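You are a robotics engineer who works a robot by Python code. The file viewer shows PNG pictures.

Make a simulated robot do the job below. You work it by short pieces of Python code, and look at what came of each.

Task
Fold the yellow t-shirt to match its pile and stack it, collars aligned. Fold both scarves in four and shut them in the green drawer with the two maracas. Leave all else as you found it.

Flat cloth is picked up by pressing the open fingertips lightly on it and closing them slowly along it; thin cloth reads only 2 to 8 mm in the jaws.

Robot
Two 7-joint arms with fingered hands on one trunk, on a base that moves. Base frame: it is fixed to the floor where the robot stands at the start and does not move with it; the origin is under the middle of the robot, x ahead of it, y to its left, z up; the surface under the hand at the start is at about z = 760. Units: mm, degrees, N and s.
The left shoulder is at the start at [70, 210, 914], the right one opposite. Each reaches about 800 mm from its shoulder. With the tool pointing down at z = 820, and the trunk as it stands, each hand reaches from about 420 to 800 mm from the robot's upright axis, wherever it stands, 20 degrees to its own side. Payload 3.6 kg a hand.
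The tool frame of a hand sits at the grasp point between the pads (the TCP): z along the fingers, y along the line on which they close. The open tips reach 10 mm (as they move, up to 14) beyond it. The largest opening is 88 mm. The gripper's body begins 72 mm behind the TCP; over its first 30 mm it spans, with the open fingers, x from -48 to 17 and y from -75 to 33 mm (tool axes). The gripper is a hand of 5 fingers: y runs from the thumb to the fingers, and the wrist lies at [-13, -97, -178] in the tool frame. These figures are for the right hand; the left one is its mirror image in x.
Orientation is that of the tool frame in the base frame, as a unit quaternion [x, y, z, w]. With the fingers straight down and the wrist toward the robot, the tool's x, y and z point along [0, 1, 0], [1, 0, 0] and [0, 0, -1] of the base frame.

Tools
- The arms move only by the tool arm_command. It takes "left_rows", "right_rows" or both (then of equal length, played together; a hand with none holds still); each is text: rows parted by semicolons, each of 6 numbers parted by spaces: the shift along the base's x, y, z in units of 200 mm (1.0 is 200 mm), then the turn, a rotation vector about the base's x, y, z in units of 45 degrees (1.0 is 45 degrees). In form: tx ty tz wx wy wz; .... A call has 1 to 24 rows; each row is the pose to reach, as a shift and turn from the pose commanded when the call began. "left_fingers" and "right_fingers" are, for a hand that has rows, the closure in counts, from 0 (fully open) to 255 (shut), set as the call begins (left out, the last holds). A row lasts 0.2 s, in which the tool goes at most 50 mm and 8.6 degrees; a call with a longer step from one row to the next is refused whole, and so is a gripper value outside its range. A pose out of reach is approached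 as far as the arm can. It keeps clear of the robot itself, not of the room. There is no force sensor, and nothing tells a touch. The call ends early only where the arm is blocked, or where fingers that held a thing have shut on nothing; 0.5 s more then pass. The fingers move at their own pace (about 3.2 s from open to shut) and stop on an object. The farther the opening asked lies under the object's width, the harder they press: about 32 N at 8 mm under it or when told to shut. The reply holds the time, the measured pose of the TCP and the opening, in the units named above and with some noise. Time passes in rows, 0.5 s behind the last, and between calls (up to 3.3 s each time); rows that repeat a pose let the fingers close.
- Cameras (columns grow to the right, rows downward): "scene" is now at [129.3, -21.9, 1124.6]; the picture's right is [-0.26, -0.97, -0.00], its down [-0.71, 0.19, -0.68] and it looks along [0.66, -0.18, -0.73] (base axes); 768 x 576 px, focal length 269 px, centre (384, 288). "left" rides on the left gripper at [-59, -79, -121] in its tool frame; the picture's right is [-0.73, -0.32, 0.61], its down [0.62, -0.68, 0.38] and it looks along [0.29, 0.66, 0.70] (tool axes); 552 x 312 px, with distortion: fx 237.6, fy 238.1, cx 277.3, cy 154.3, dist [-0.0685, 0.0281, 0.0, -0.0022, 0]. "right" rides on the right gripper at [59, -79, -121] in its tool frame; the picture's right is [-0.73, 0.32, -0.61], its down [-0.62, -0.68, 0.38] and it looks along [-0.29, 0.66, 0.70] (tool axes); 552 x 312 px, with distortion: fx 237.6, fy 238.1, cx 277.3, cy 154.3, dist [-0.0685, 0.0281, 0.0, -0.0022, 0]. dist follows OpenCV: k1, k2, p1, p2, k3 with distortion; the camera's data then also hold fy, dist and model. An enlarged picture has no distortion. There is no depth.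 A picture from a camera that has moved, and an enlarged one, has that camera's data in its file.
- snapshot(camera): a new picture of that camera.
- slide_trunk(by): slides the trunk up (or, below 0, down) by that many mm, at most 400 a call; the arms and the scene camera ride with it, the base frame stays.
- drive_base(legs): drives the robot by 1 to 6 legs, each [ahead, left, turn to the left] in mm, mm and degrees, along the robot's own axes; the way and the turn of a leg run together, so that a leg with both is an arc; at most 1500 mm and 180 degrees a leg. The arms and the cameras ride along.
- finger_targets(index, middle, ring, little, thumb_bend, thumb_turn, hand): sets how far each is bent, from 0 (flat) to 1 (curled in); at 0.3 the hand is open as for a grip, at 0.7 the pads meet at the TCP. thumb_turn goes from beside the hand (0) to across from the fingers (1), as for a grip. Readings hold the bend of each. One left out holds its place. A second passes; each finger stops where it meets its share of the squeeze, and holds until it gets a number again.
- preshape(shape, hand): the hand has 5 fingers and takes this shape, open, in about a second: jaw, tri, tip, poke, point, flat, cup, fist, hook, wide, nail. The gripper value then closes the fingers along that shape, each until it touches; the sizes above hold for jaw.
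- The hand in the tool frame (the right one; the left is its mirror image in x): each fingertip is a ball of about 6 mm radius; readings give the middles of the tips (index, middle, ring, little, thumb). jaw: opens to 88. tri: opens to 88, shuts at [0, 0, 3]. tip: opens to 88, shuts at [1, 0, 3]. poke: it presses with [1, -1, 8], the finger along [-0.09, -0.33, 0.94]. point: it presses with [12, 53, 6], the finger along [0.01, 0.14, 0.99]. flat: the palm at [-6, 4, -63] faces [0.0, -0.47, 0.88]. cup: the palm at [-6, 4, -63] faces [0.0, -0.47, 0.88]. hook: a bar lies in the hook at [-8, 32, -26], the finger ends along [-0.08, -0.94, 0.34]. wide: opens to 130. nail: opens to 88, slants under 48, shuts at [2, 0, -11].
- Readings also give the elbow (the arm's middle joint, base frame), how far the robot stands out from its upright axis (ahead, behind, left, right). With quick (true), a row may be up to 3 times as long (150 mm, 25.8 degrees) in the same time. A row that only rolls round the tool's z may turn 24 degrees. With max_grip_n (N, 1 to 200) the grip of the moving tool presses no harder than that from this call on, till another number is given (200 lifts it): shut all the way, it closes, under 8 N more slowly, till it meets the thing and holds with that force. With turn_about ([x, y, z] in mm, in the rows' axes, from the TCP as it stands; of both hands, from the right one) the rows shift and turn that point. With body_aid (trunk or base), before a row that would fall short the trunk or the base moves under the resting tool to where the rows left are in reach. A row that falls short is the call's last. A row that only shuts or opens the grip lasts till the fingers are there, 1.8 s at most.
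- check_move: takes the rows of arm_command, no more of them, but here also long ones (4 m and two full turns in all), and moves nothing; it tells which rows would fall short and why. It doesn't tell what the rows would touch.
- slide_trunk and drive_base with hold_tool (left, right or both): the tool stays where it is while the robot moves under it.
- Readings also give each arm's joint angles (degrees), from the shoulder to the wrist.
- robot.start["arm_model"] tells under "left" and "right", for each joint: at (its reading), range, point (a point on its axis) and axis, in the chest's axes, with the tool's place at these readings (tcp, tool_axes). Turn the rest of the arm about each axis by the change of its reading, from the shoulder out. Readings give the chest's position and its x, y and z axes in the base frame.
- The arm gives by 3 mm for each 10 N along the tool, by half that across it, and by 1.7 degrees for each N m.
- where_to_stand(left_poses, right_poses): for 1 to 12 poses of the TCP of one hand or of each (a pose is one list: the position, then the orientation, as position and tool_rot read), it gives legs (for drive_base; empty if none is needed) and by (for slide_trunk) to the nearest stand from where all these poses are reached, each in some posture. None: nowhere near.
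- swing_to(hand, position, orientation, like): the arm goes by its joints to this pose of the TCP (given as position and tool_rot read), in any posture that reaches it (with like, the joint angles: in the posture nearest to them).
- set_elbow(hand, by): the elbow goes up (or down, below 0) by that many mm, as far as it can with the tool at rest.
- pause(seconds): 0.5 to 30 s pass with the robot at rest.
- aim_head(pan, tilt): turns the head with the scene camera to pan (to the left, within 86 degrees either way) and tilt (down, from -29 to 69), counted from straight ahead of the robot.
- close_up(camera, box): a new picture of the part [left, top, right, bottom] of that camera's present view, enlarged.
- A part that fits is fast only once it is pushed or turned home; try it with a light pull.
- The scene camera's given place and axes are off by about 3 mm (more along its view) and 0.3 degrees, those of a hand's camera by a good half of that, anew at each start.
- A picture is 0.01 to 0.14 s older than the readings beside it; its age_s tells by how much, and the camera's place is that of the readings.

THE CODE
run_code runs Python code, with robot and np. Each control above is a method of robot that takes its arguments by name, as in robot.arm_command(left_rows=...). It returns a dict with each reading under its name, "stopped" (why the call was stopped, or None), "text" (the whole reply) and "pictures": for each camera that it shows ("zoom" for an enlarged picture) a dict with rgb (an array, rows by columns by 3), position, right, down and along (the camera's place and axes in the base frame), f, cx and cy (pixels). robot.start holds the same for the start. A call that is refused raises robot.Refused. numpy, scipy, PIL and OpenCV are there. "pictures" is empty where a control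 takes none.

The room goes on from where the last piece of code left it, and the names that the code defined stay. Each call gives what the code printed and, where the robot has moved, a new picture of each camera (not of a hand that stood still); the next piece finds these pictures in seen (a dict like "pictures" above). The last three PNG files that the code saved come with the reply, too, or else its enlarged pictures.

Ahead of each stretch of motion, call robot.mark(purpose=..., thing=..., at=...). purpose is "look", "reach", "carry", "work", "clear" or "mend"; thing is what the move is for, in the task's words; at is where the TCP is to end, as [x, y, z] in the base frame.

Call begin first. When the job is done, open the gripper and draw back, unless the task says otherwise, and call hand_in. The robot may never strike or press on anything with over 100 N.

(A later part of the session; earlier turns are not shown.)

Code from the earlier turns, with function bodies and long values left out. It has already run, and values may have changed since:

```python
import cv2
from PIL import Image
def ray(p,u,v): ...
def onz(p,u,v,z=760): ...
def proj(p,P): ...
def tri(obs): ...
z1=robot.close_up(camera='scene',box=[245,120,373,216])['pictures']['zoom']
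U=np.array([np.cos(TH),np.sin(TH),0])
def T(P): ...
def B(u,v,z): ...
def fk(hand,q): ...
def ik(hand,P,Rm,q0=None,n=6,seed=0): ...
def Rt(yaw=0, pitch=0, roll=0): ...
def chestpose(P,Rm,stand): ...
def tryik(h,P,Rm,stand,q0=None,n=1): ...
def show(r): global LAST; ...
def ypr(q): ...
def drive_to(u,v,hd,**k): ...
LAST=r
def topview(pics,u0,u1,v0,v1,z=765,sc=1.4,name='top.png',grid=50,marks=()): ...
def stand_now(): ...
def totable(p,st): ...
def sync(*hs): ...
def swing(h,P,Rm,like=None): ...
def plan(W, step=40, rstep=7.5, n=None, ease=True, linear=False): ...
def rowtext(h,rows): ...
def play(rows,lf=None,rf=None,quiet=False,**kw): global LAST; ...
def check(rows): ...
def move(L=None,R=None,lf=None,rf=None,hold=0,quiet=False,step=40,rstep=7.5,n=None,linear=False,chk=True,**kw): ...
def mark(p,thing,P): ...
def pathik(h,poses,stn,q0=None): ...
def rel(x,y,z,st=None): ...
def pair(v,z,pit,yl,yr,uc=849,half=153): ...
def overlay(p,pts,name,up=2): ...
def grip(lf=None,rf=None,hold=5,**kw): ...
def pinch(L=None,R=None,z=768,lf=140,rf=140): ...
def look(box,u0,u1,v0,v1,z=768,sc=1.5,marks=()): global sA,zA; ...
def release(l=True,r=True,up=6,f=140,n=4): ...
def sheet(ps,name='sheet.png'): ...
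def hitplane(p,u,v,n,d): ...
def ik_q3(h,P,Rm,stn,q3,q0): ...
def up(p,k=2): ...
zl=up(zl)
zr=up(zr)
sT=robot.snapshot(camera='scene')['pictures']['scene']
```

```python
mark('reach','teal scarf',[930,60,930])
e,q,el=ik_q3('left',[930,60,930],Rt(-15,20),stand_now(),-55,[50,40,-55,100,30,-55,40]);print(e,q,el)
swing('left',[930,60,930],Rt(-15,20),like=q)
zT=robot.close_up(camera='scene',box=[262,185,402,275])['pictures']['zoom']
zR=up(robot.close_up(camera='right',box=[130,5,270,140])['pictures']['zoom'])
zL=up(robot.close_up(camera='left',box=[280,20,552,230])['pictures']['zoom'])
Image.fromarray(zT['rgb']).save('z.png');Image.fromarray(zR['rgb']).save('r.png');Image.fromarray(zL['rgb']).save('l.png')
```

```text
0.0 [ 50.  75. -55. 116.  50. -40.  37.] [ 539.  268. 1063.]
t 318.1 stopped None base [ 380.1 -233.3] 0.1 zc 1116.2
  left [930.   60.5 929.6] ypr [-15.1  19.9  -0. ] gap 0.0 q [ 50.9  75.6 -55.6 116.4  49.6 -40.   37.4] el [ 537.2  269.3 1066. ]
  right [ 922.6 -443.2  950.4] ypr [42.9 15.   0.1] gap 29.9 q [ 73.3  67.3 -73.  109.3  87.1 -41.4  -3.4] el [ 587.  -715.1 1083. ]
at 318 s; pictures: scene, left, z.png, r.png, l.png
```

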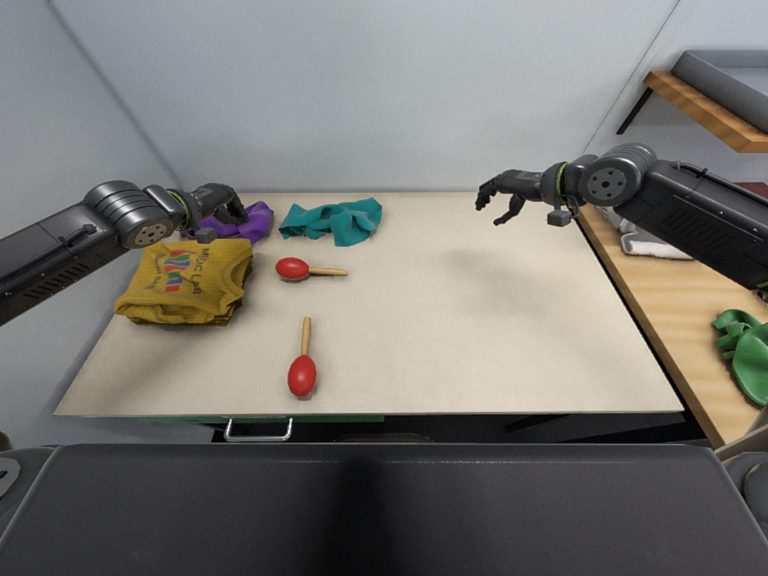

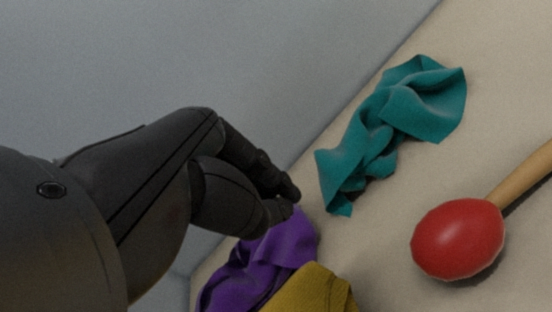

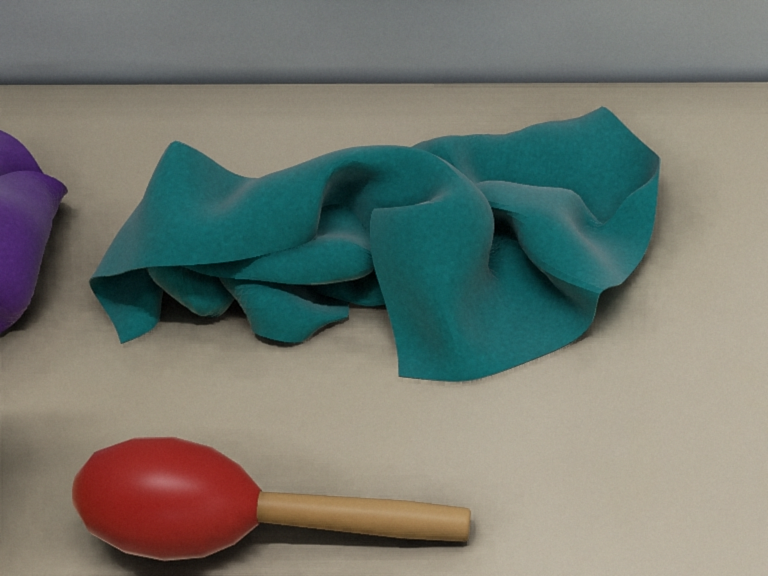

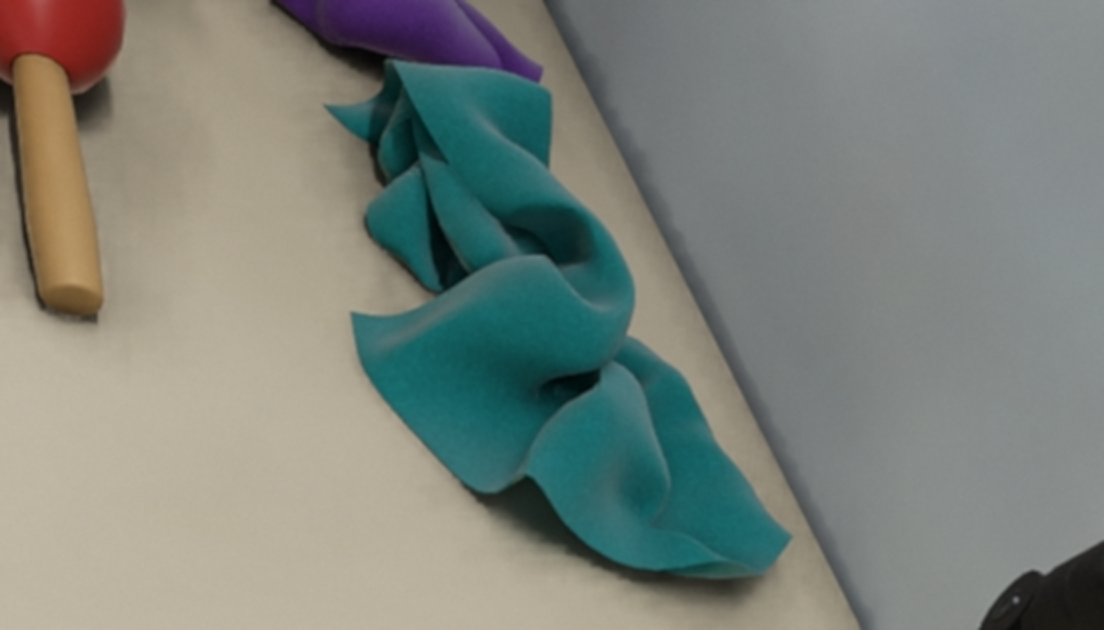

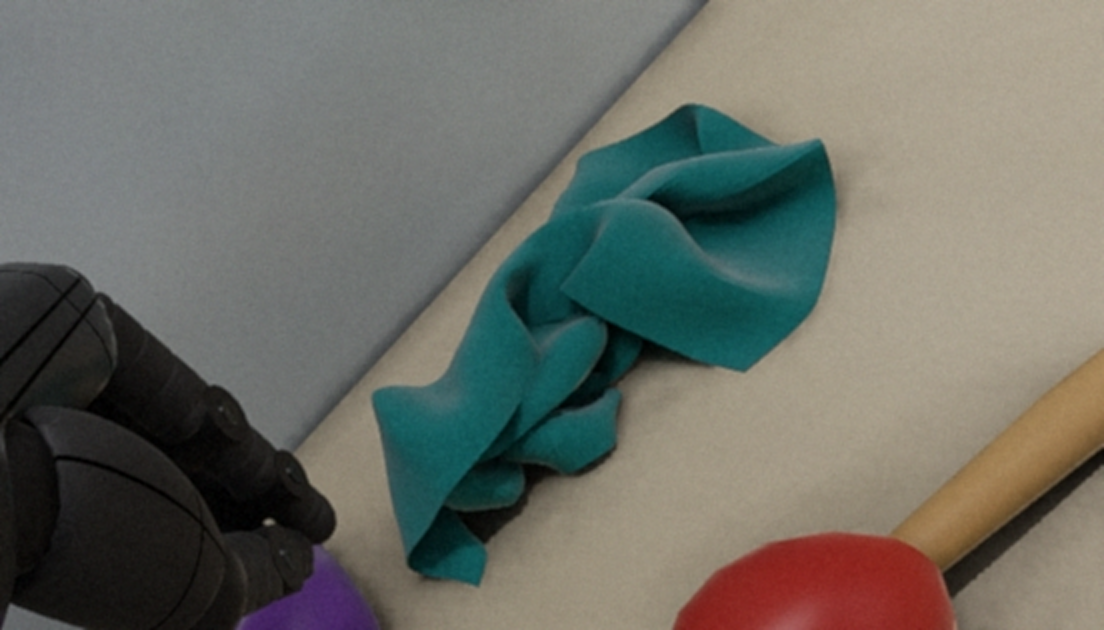

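```python
P={}
for n,ob in dict(A=[(zT,400,377),(zR,351,312),(zL,746,371)],B=[(zT,122,343),(zR,324,105),(zL,480,586)],k1=[(zT,372,210),(zL,561,288)],k2=[(zT,92,278),(zR,388,61),(zL,409,563)],k3=[(zT,320,235),(zL,522,400)],k4=[(zT,440,200),(zL,612,205)],k5=[(zT,333,172),(zL,507,285)],C=[(zT,603,108),(zR,792,538),(zL,692,104)],e1=[(zT,598,292),(zR,527,474),(zL,820,140)],e0=[(zT,585,337),(zR,485,492)],peak=[(zT,177,142),(zR,551,92),(zL,374,393)]).items():
    X,e=tri(ob);P[n]=T(X);print(n,T(X),np.array(e))
ch=['A','k1','k4','k5','k3','k2','B'];print(sum(np.linalg.norm(P[a]-P[b]) for a,b in zip(ch,ch[1:])))
zP=robot.close_up(camera='scene',box=[105,225,265,335])['pictures']['zoom']
topview([sT,zP],700,1030,50,400,z=815,sc=2.2)
```

```text
A [1011.1  -97.1  760.6] [3.6 2.1 1.8]
B [1032.5   46.7  762.3] [4.3 2.1 2.3]
k1 [1083.8  -84.7  806.5] [2.2 2.2]
k2 [1053.7   60.6  786.7] [5.4 1.4 5.3]
k3 [1121.2  -43.   750.2] [6.9 6.9]
k4 [1072.6 -122.   824.2] [0.7 0.7]
k5 [1090.9  -67.7  825.2] [1.6 1.6]
C [1148.4 -216.6  802.8] [22.1 12.1 23.1]
e1 [1043.2 -198.1  787.8] [3.1 2.7 0.6]
e0 [1036.  -191.5  766.7] [0.7 0.7]
peak [1101.2   12.5  833.2] [4.3 1.8 2.8]
435.71410313995204
at 318 s; pictures: top.png
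```

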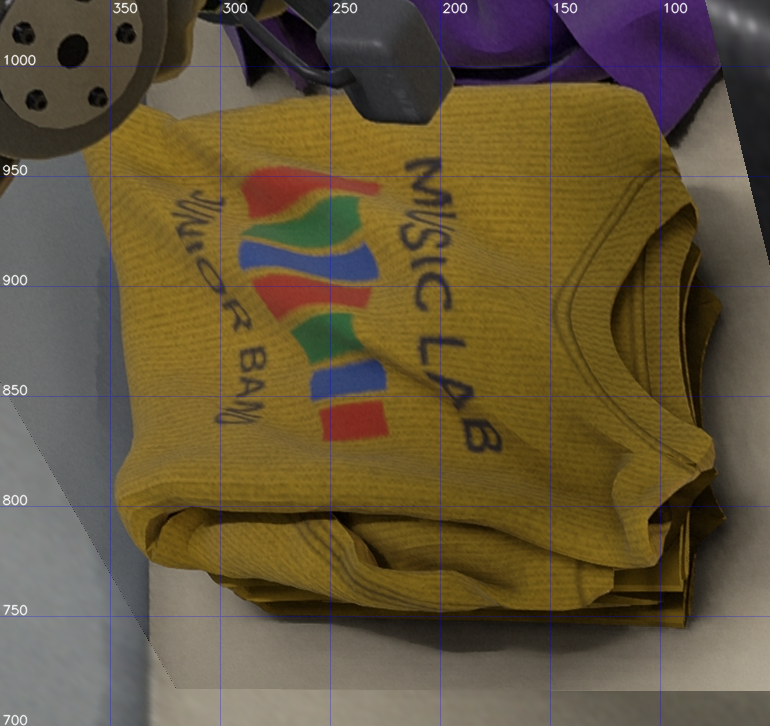

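```python
mark('reach','teal scarf',[1022,-106,768])
r=move(L=[([1010,50,880],Rt(-45,5,8)),([1030,46,825],Rt(-65,0,15))],R=[([985,-200,890],Rt(20,5)),([1020,-107,825],Rt(0,1.5))],lf=170,rf=150,step=40)
zR=robot.close_up(camera='right',box=[120,120,380,290])['pictures']['zoom']
zL=robot.close_up(camera='left',box=[220,130,480,300])['pictures']['zoom']
overlay(zR,[P['A'],(1022,-106,761)],'r.png');overlay(zL,[P['B'],(1040,45,761),P['k2']],'l.png')
```

```text
t 321.7 stopped None base [ 380.1 -233.3] 0.1 zc 1116.4
  left [1030.4   46.5  825. ] ypr [-65.2  -0.2  14.9] gap 28.1 q [ 62.5  43.6 -61.2  63.9  91.3 -56.  -61.9] el [ 668.7  170.3 1018. ]
  right [1019.8 -107.1  824.8] ypr [ 0.2  1.4 -0.2] gap 34.7 q [ 74.9 -13.4 -86.7  42.2  40.2 -64.1  65.6] el [ 729.9 -344.7 1042. ]
  >> ["left joints allow a turn about the tool's z of: [40.0, -80.0]", "right joints allow a turn about the tool's z of: [10.0, -60.0]"]
at 322 s; pictures: scene, right, left, r.png, l.png
```

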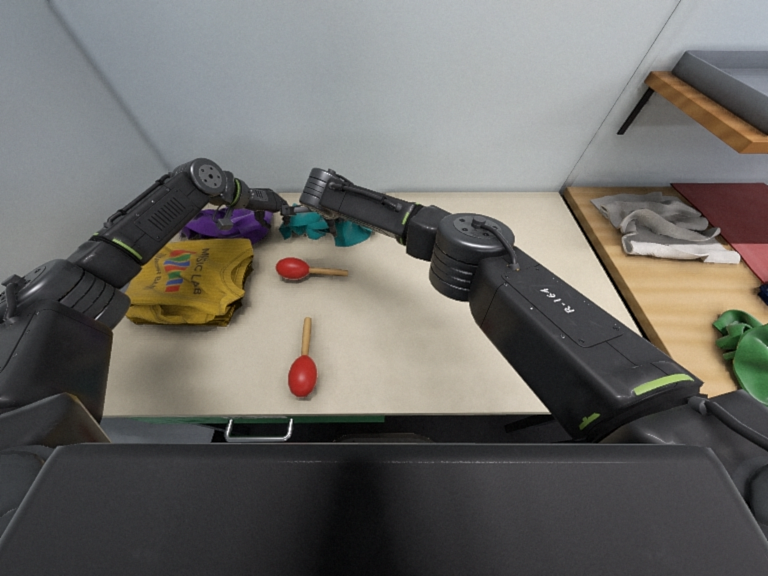

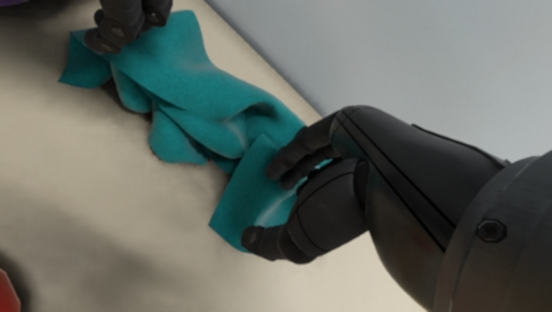

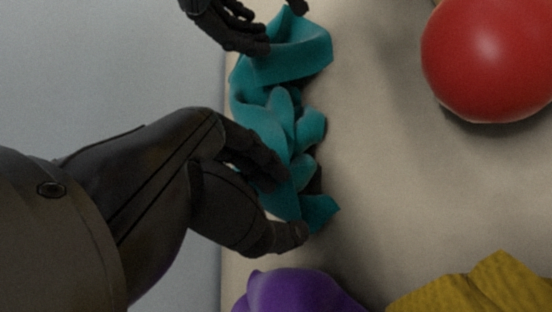

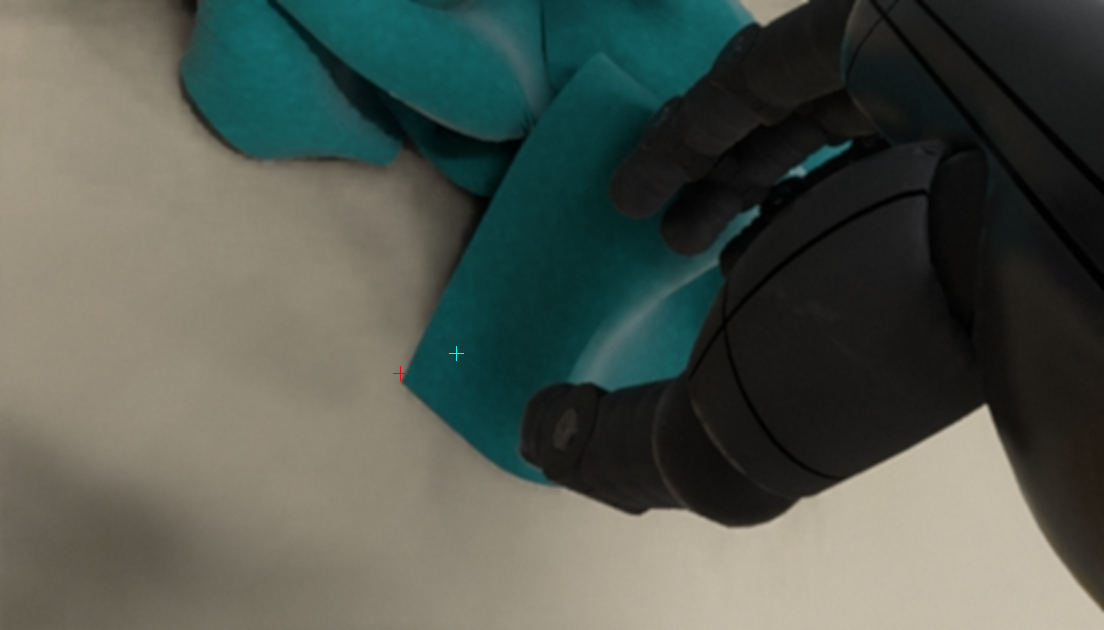

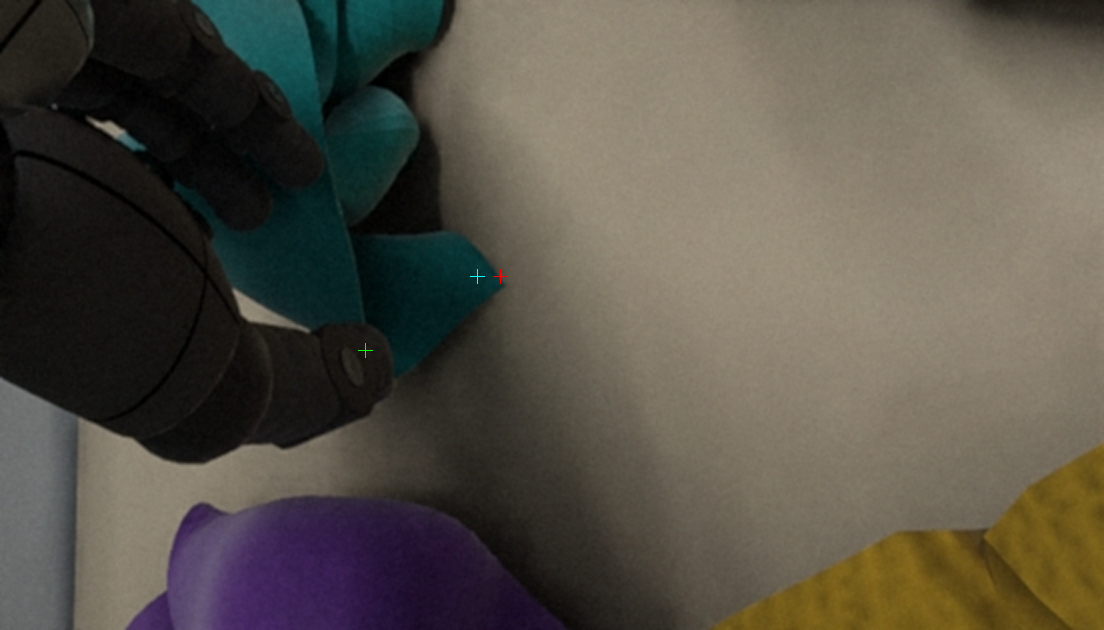

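```python
r=move(L=[([1040,47,795],None),([1044,47,768],None)],R=[([1021,-107,795],None),([1021,-107,767],None)],step=15,quiet=True)
print(r['left_position'][2],r['right_position'][2])
grip(255,255,hold=1,max_grip_n=15)
mark('work','teal scarf',[900,-150,1100])
r=move(L=[([1040,47,810],None),([1030,48,860],Rt(-50,8,8))],R=[([1019,-110,810],None),([1010,-140,860],Rt(10,10))],step=20)
```

```text
771.4 770.5
t 325.9 stopped None base [ 380.2 -233.4] 0.1 zc 1116.5
  left [1044.5   46.3  771.6] ypr [-65.1   0.1  15.1] gap 0.0 q [ 59.6  36.1 -59.4  49.7  93.1 -53.1 -72.7] el [683.7 138.1 996. ]
  right [1021.1 -107.9  771.2] ypr [ 0.3  1.4 -0.4] gap 0.0 q [ 69.5 -19.8 -87.5  27.1  37.8 -54.7  62.6] el [ 709.6 -311.8 1020. ]
  >> ["left joints allow a turn about the tool's z of: [20.0, -30.0]", "right joints allow a turn about the tool's z of: [0.0, -40.0]"]
t 328.9 stopped None base [ 380.1 -233.3] 0.1 zc 1116.5
  left [1030.2   48.   860.1] ypr [-50.    8.    7.9] gap 0.0 q [ 61.9  48.3 -59.2  70.3  91.8 -51.2 -42.9] el [ 653.1  189.9 1025. ]
  right [1009.8 -140.2  860.2] ypr [10.   9.8 -0.3] gap 0.0 q [ 76.9   3.3 -88.9  70.8  34.  -64.2  69.4] el [ 747.5 -432.1 1047. ]
  >> ["left joints allow a turn about the tool's z of: [40.0, -90.0]", "right joints allow a turn about the tool's z of: [50.0, -80.0]"]
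at 329 s; pictures: scene, right, left
```

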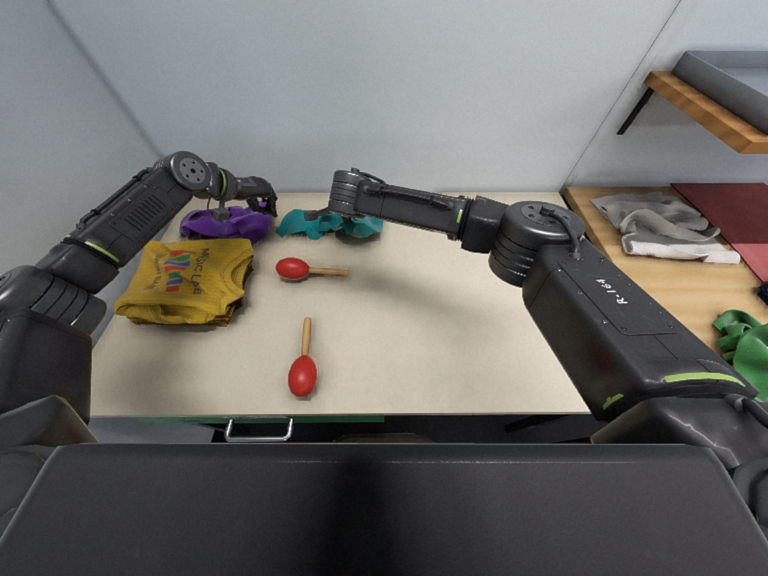

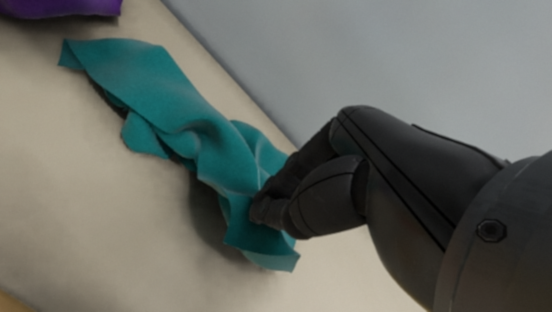

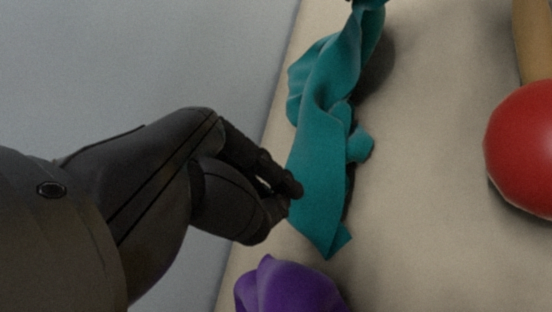

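```python
print(LAST['left_fingertips'],LAST['right_fingertips'])
zL=up(robot.close_up(camera='left',box=[270,150,420,290])['pictures']['zoom'])
zR=up(robot.close_up(camera='right',box=[30,20,170,130])['pictures']['zoom'])
zT=robot.close_up(camera='scene',box=[262,185,362,260])['pictures']['zoom']
Image.fromarray(zT['rgb']).save('z.png');Image.fromarray(zR['rgb']).save('r.png');Image.fromarray(zL['rgb']).save('l.png')
```

```text
[[-7.6, 1.0, 2.7], [9.7, -1.3, 2.5], [22.6, 2.5, -0.1], [36.3, 4.1, -10.4], [1.1, 1.0, -1.7]] [[3.5, -0.8, 1.5], [-6.8, -0.2, 3.8], [-23.3, -1.7, 1.5], [-36.0, 0.5, -9.9], [2.3, -7.8, 3.0]]
at 334 s; pictures: z.png, r.png, l.png
```

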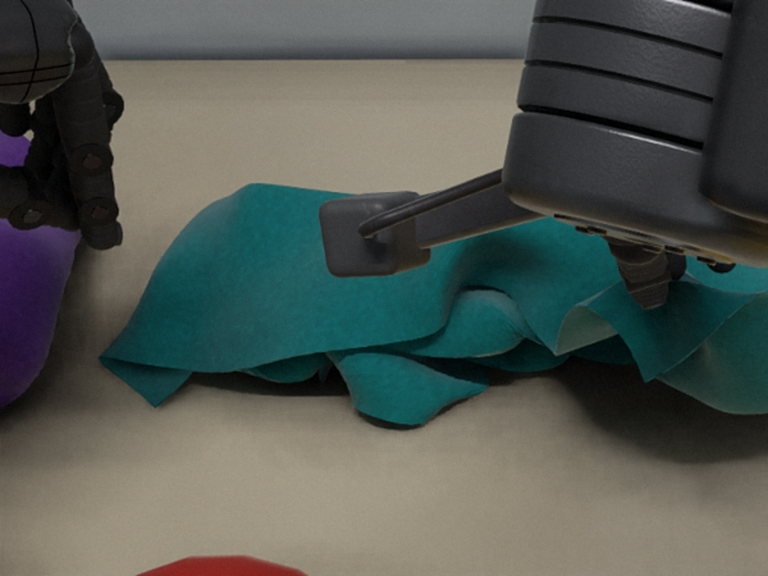

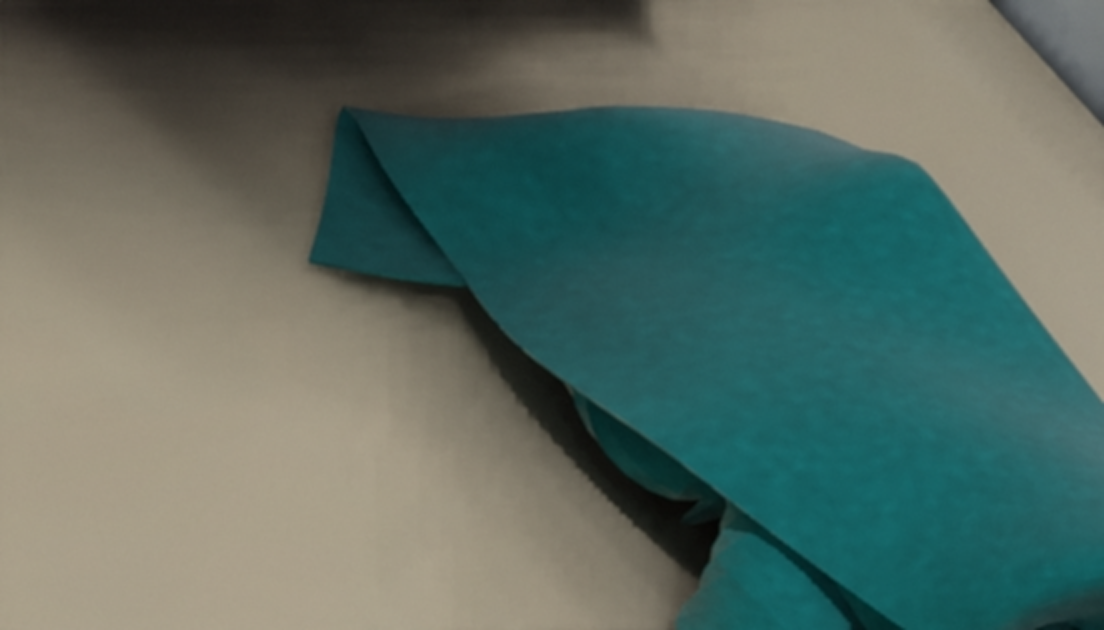

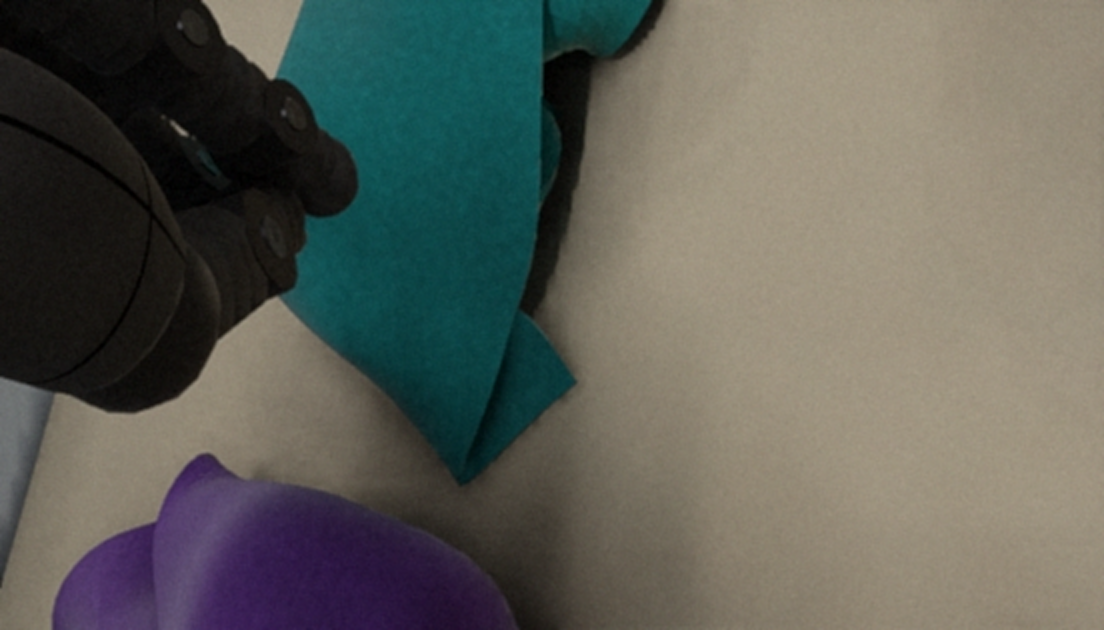

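```python
mark('work','teal scarf',[995,-330,890])
r=move(R=[([1000,-230,895],Rt(22,12)),([995,-330,890],Rt(35,12))],L=[([1022,42,862],None),([1015,30,865],Rt(-45,5,5))],lf=135,step=25)
look([262,185,462,335],900,1250,-420,120,z=765,sc=1.6)
```

```text
t 338.3 stopped None base [ 380.1 -233.3] 0.1 zc 1115.9
  left [1015.2   29.5  865.6] ypr [-45.    5.    4.9] gap 41.7 q [ 63.3  49.4 -61.6  76.7  85.7 -52.8 -28.3] el [ 651.1  193.5 1030. ]
  right [ 994.7 -329.8  889.7] ypr [34.9 11.9 -0.1] gap 0.0 q [ 81.2  42.1 -90.4  94.4  61.4 -38.6  28.8] el [ 690.8 -627.8 1078. ]
  >> ["left joints allow a turn about the tool's z of: [50.0, -140.0]", "right joints allow a turn about the tool's z of: [140.0, -80.0]"]
at 338 s; pictures: scene, right, left, top.png, z.png
```

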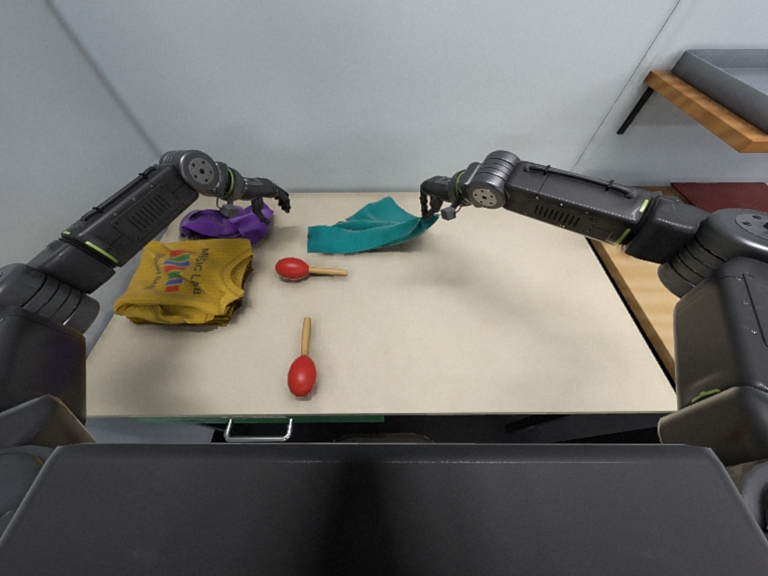

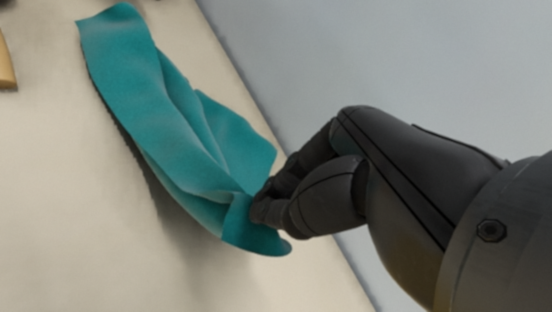

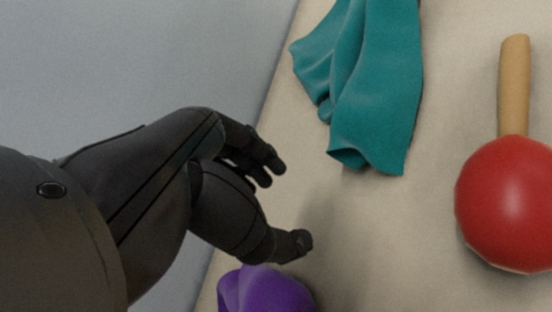

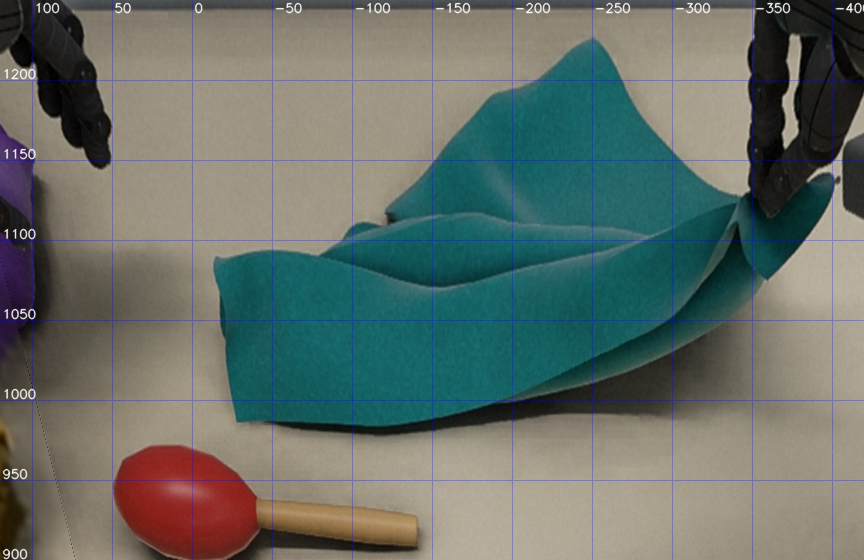

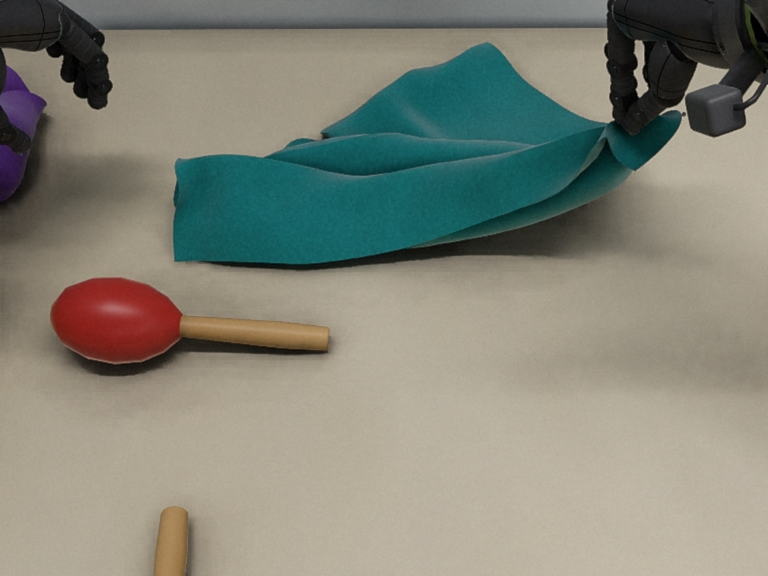

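```python
zL0=up(robot.close_up(camera='left',box=[290,80,470,200])['pictures']['zoom'])
Image.fromarray(zL0['rgb']).save('l0.png')
mark('reach','teal scarf',[1002,-43,768])
r=move(L=[([1001,-42,812],Rt(-45,1.5))],step=25)
zL=up(robot.close_up(camera='left',box=[220,130,480,300])['pictures']['zoom'])
overlay(zL,[(987,-28,762),(1002,-43,761)],'l.png',up=1)
```

```text
t 339.8 stopped None base [ 380.1 -233.3] 0.1 zc 1116.7
  left [1000.9  -42.2  812.6] ypr [-44.9   1.4   0.3] gap 41.7 q [ 61.4  42.1 -66.7  76.7  79.8 -51.  -18.1] el [ 670.6  163.5 1009. ]
  right [ 994.8 -329.8  889.8] ypr [34.9 11.9 -0.1] gap 0.0 q [ 81.1  42.1 -90.4  94.3  61.3 -38.5  28.8] el [ 690.5 -626.9 1079. ]
  >> ["left joints allow a turn about the tool's z of: [50.0, -140.0]"]
at 340 s; pictures: scene, left, l0.png, l.png
```

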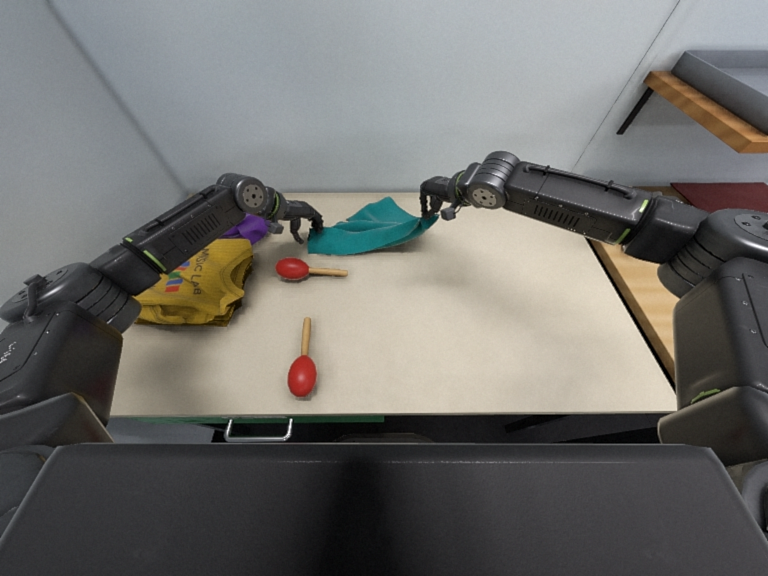

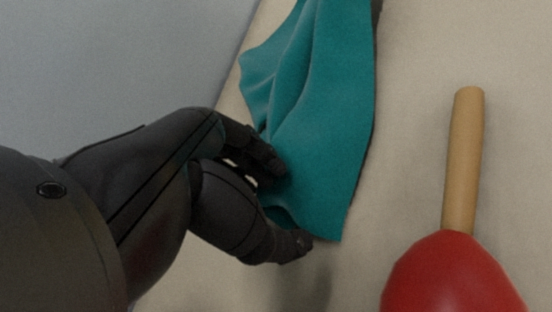

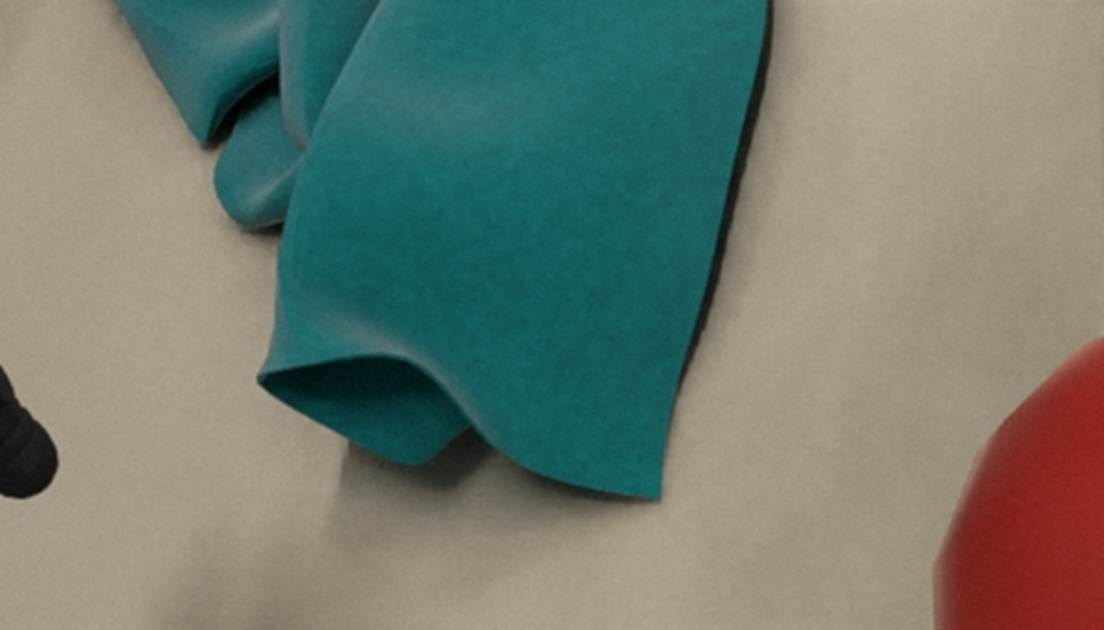

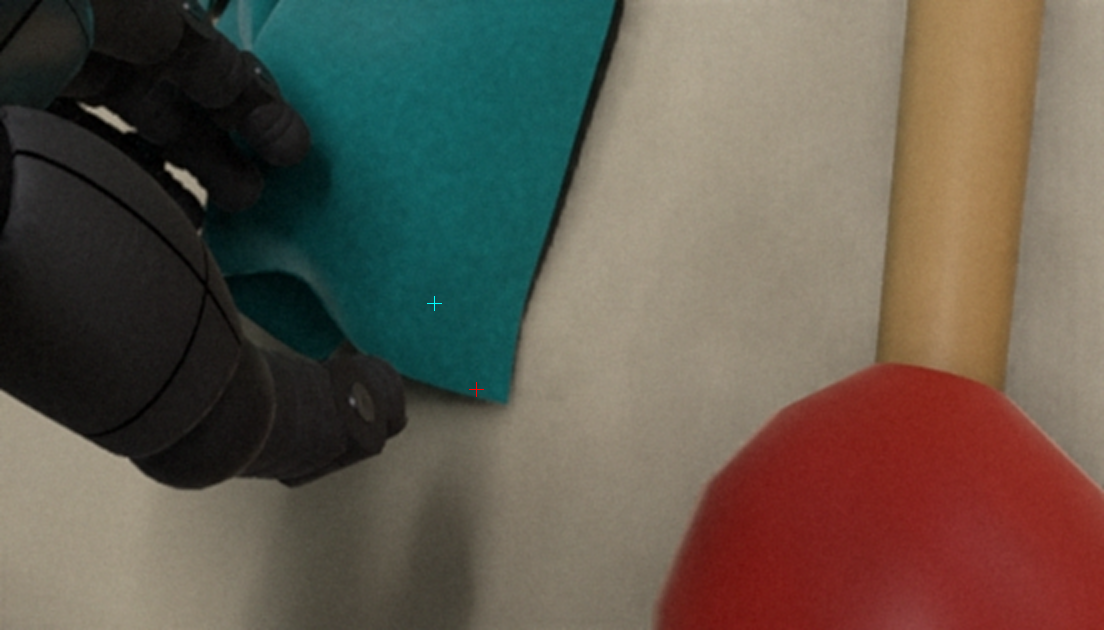

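```python
print(T(tri([(zL0,661,498),(zL,508,403),(zA,175,261)])[0]))
r=move(L=[([996,-43,788],None),([996,-43,767],None)],lf=145,step=14,quiet=True);print(r['left_position'][2])
grip(lf=255,hold=1,max_grip_n=15)
mark('work','teal scarf',[1000,-50,900])
r=move(L=[([1000,-45,810],None),([1005,-48,890],Rt(-42,12))],step=25)
print(r['left_fingertips'])
```

```text
[983.5 -26.6 763.2]
771.3
t 344.2 stopped None base [ 380.1 -233.3] 0.1 zc 1116.7
  left [996.1 -44.8 771.7] ypr [-44.9   1.8  -0. ] gap 0.0 q [ 57.2  40.3 -66.7  73.5  79.6 -46.7 -21.3] el [666.6 155.2 990. ]
  right [ 994.1 -330.3  890.2] ypr [34.9 12.  -0.1] gap 0.0 q [ 81.1  42.  -90.4  94.1  61.4 -38.4  28.7] el [ 691.5 -626.6 1078. ]
  >> ["left joints allow a turn about the tool's z of: [50.0, -140.0]"]
t 347.3 stopped None base [ 380.1 -233.3] 0.1 zc 1116.4
  left [1005.5  -48.1  889.6] ypr [-42.   11.9  -0.2] gap 0.0 q [ 62.5  47.7 -61.6  86.6  80.1 -47.6 -11.5] el [ 655.8  187.5 1025. ]
  right [ 994.8 -329.8  889.9] ypr [34.9 11.9 -0.1] gap 0.0 q [ 81.2  42.1 -90.4  94.3  61.3 -38.5  28.8] el [ 691.5 -626.6 1078. ]
  >> ["left joints allow a turn about the tool's z of: [60.0, -150.0]"]
[[-2.7, 5.2, 3.1], [8.4, 4.7, 3.3], [23.0, -1.2, 0.5], [35.0, 0.7, -8.9], [-1.2, -5.9, 2.7]]
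at 348 s; pictures: scene, left
```

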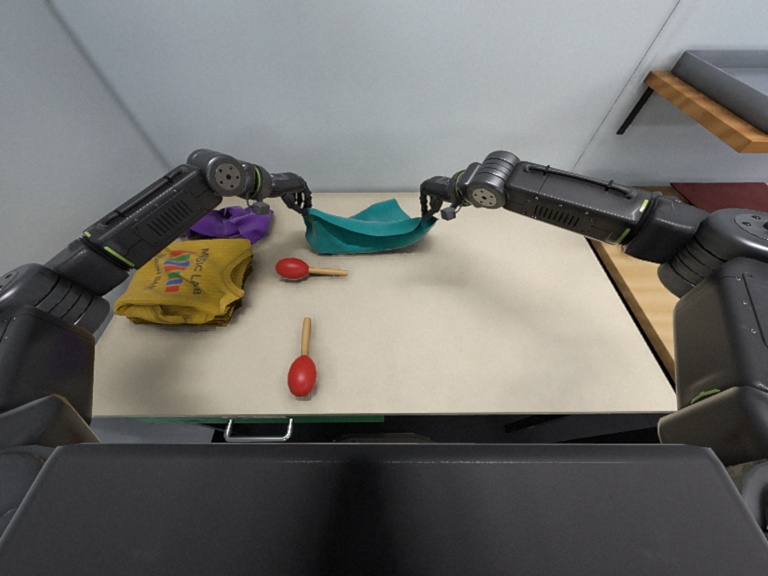

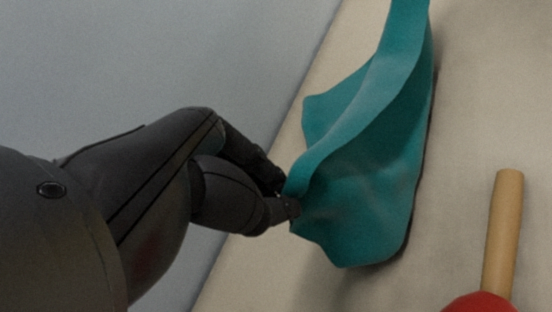

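```python
mark('work','teal scarf',[1000,-85,1160])
r=move(L=[([1010,-62,1020],Rt(-36,28)),([1010,-84,1165],Rt(-30,45))],R=[([1005,-355,1020],Rt(33,28)),([1010,-384,1165],Rt(30,45))],step=30,hold=2)
robot.close_up(camera='scene',box=[260,40,510,230]);
```

```text
t 351.7 stopped None base [ 380.1 -233.3] 0.1 zc 1116.6
  left [1010.8  -84.5 1165. ] ypr [-29.9  45.    0.2] gap 0.0 q [ 73.3  49.2 -47.1 104.4  56.3 -43.9  25.1] el [ 662.9  195.6 1073. ]
  right [1009.7 -384.4 1165.4] ypr [30.  45.1 -0.4] gap 0.0 q [ 92.6  56.1 -73.8 104.3  57.3 -31.7  36.9] el [ 640.2 -681.9 1134. ]
  >> ["left joints allow a turn about the tool's z of: [100.0, -170.0]", "right joints allow a turn about the tool's z of: [170.0, 0.0]"]
at 353 s; pictures: scene, right, left, 392_zoom.png
```

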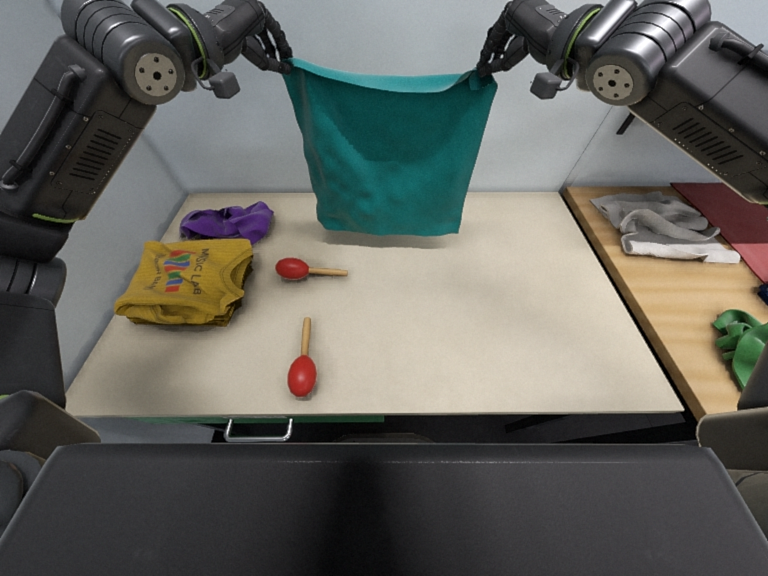

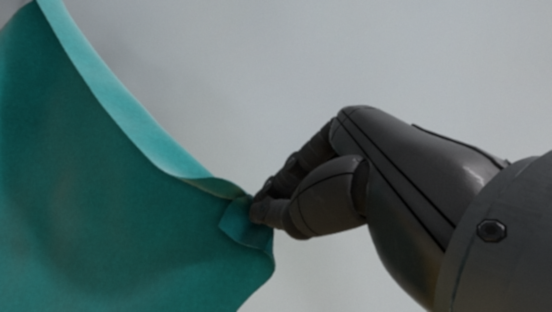

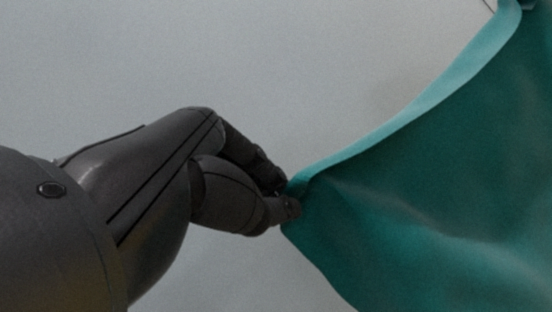

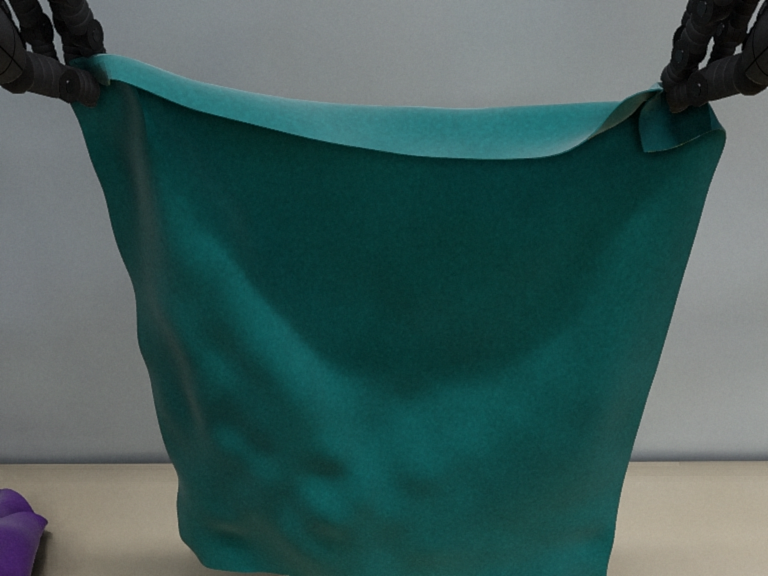

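```python
sH=seen['scene']
print([T(hitplane(sH,u,v,U,1015)) for u,v in ((320,227),(458,234),(390,235),(283,72),(497,85))])
mark('carry','teal scarf',[1010,-335,1165])
r=drive_to(380,-485,0);sync()
sH=robot.snapshot(camera='scene')['pictures']['scene']
robot.close_up(camera='scene',box=[280,150,500,290]);
```

```text
[array([1015. ,  -71.4,  833.2]), array([1015. , -429. ,  807.2]), array([1015. , -250.2,  804.2]), array([1015. ,  -77.7, 1155.8]), array([1015. , -416.2, 1138.2])]
leg [  -0.3 -251.7] -0.09999999999999964
t 355.9 stopped None base [ 377. -484.] -0.6 zc 1116.6
  left [1010.  -338.7 1164.7] ypr [-30.  45.   0.] gap 0.0 q [ 73.2  49.2 -47.1 104.4  56.2 -43.9  25.1] el [ 662.2  -57.4 1073. ]
  right [1008.  -638.2 1165.2] ypr [29.7 45.1 -0.2] gap 0.0 q [ 92.6  56.1 -73.8 104.3  57.2 -31.7  36.9] el [ 637.6 -935.6 1134. ]
at 357 s; pictures: scene, right, left, 396_zoom.png
```

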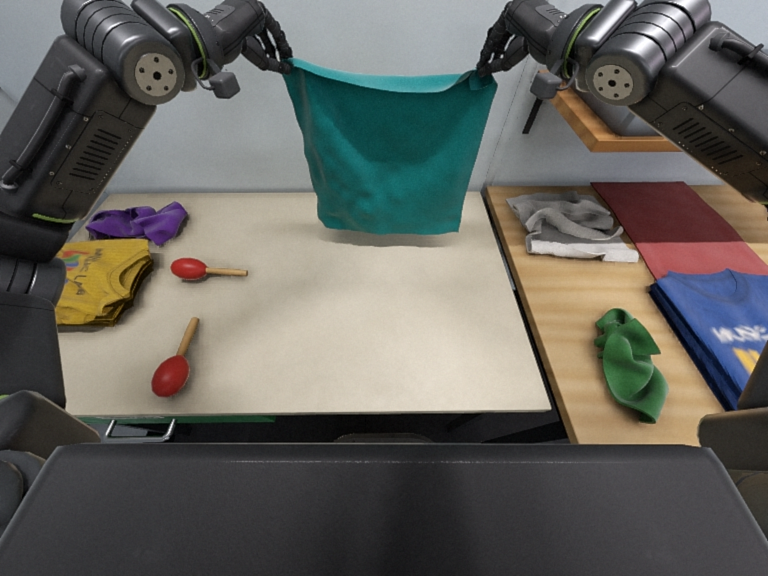

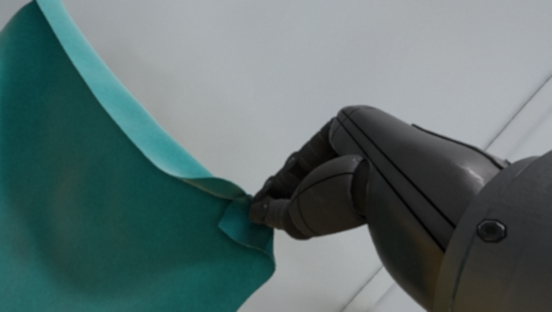

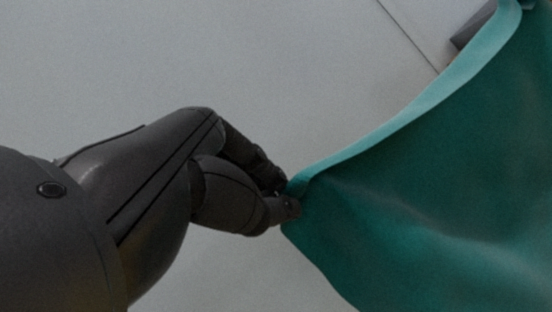

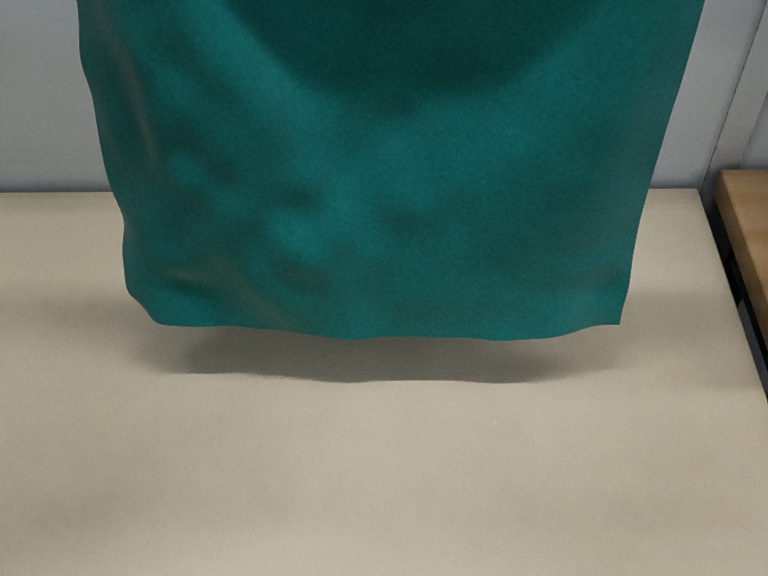

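```python
def two(u,z,pit,vc=-488,half=156,yl=-30,yr=30): return ([u,vc+half,z],Rt(yl,pit)),([u,vc-half,z],Rt(yr,pit))
def move2(ws,**k): return move(L=[w[0] for w in ws],R=[w[1] for w in ws],**k)
mark('work','teal scarf',[830,-332,940])
r=move2([two(1040,1135,42),two(1030,1118,40),two(980,1085,36),two(900,1012,28),two(832,940,18)],step=24)
look([270,170,500,342],780,1150,-720,-260,z=762,sc=1.8)
```

```text
t 361.8 stopped None base [ 377. -484.] -0.6 zc 1116.9
  left [ 831.8 -332.6  940.5] ypr [-29.8  18.2   0.1] gap 0.0 q [ 48.9  68.8 -53.8 139.2  42.8 -54.7  44.8] el [ 561.1    2.2 1043. ]
  right [ 831.4 -644.   940. ] ypr [30.1 17.9  0.1] gap 0.0 q [ 76.   72.8 -83.4 138.3  42.1 -46.6  51.8] el [ 559.7 -980.6 1092. ]
  >> ["left joints allow a turn about the tool's z of: [220.0, -30.0]", "right joints allow a turn about the tool's z of: [40.0, -210.0]"]
at 362 s; pictures: scene, right, left, top.png, z.png
```

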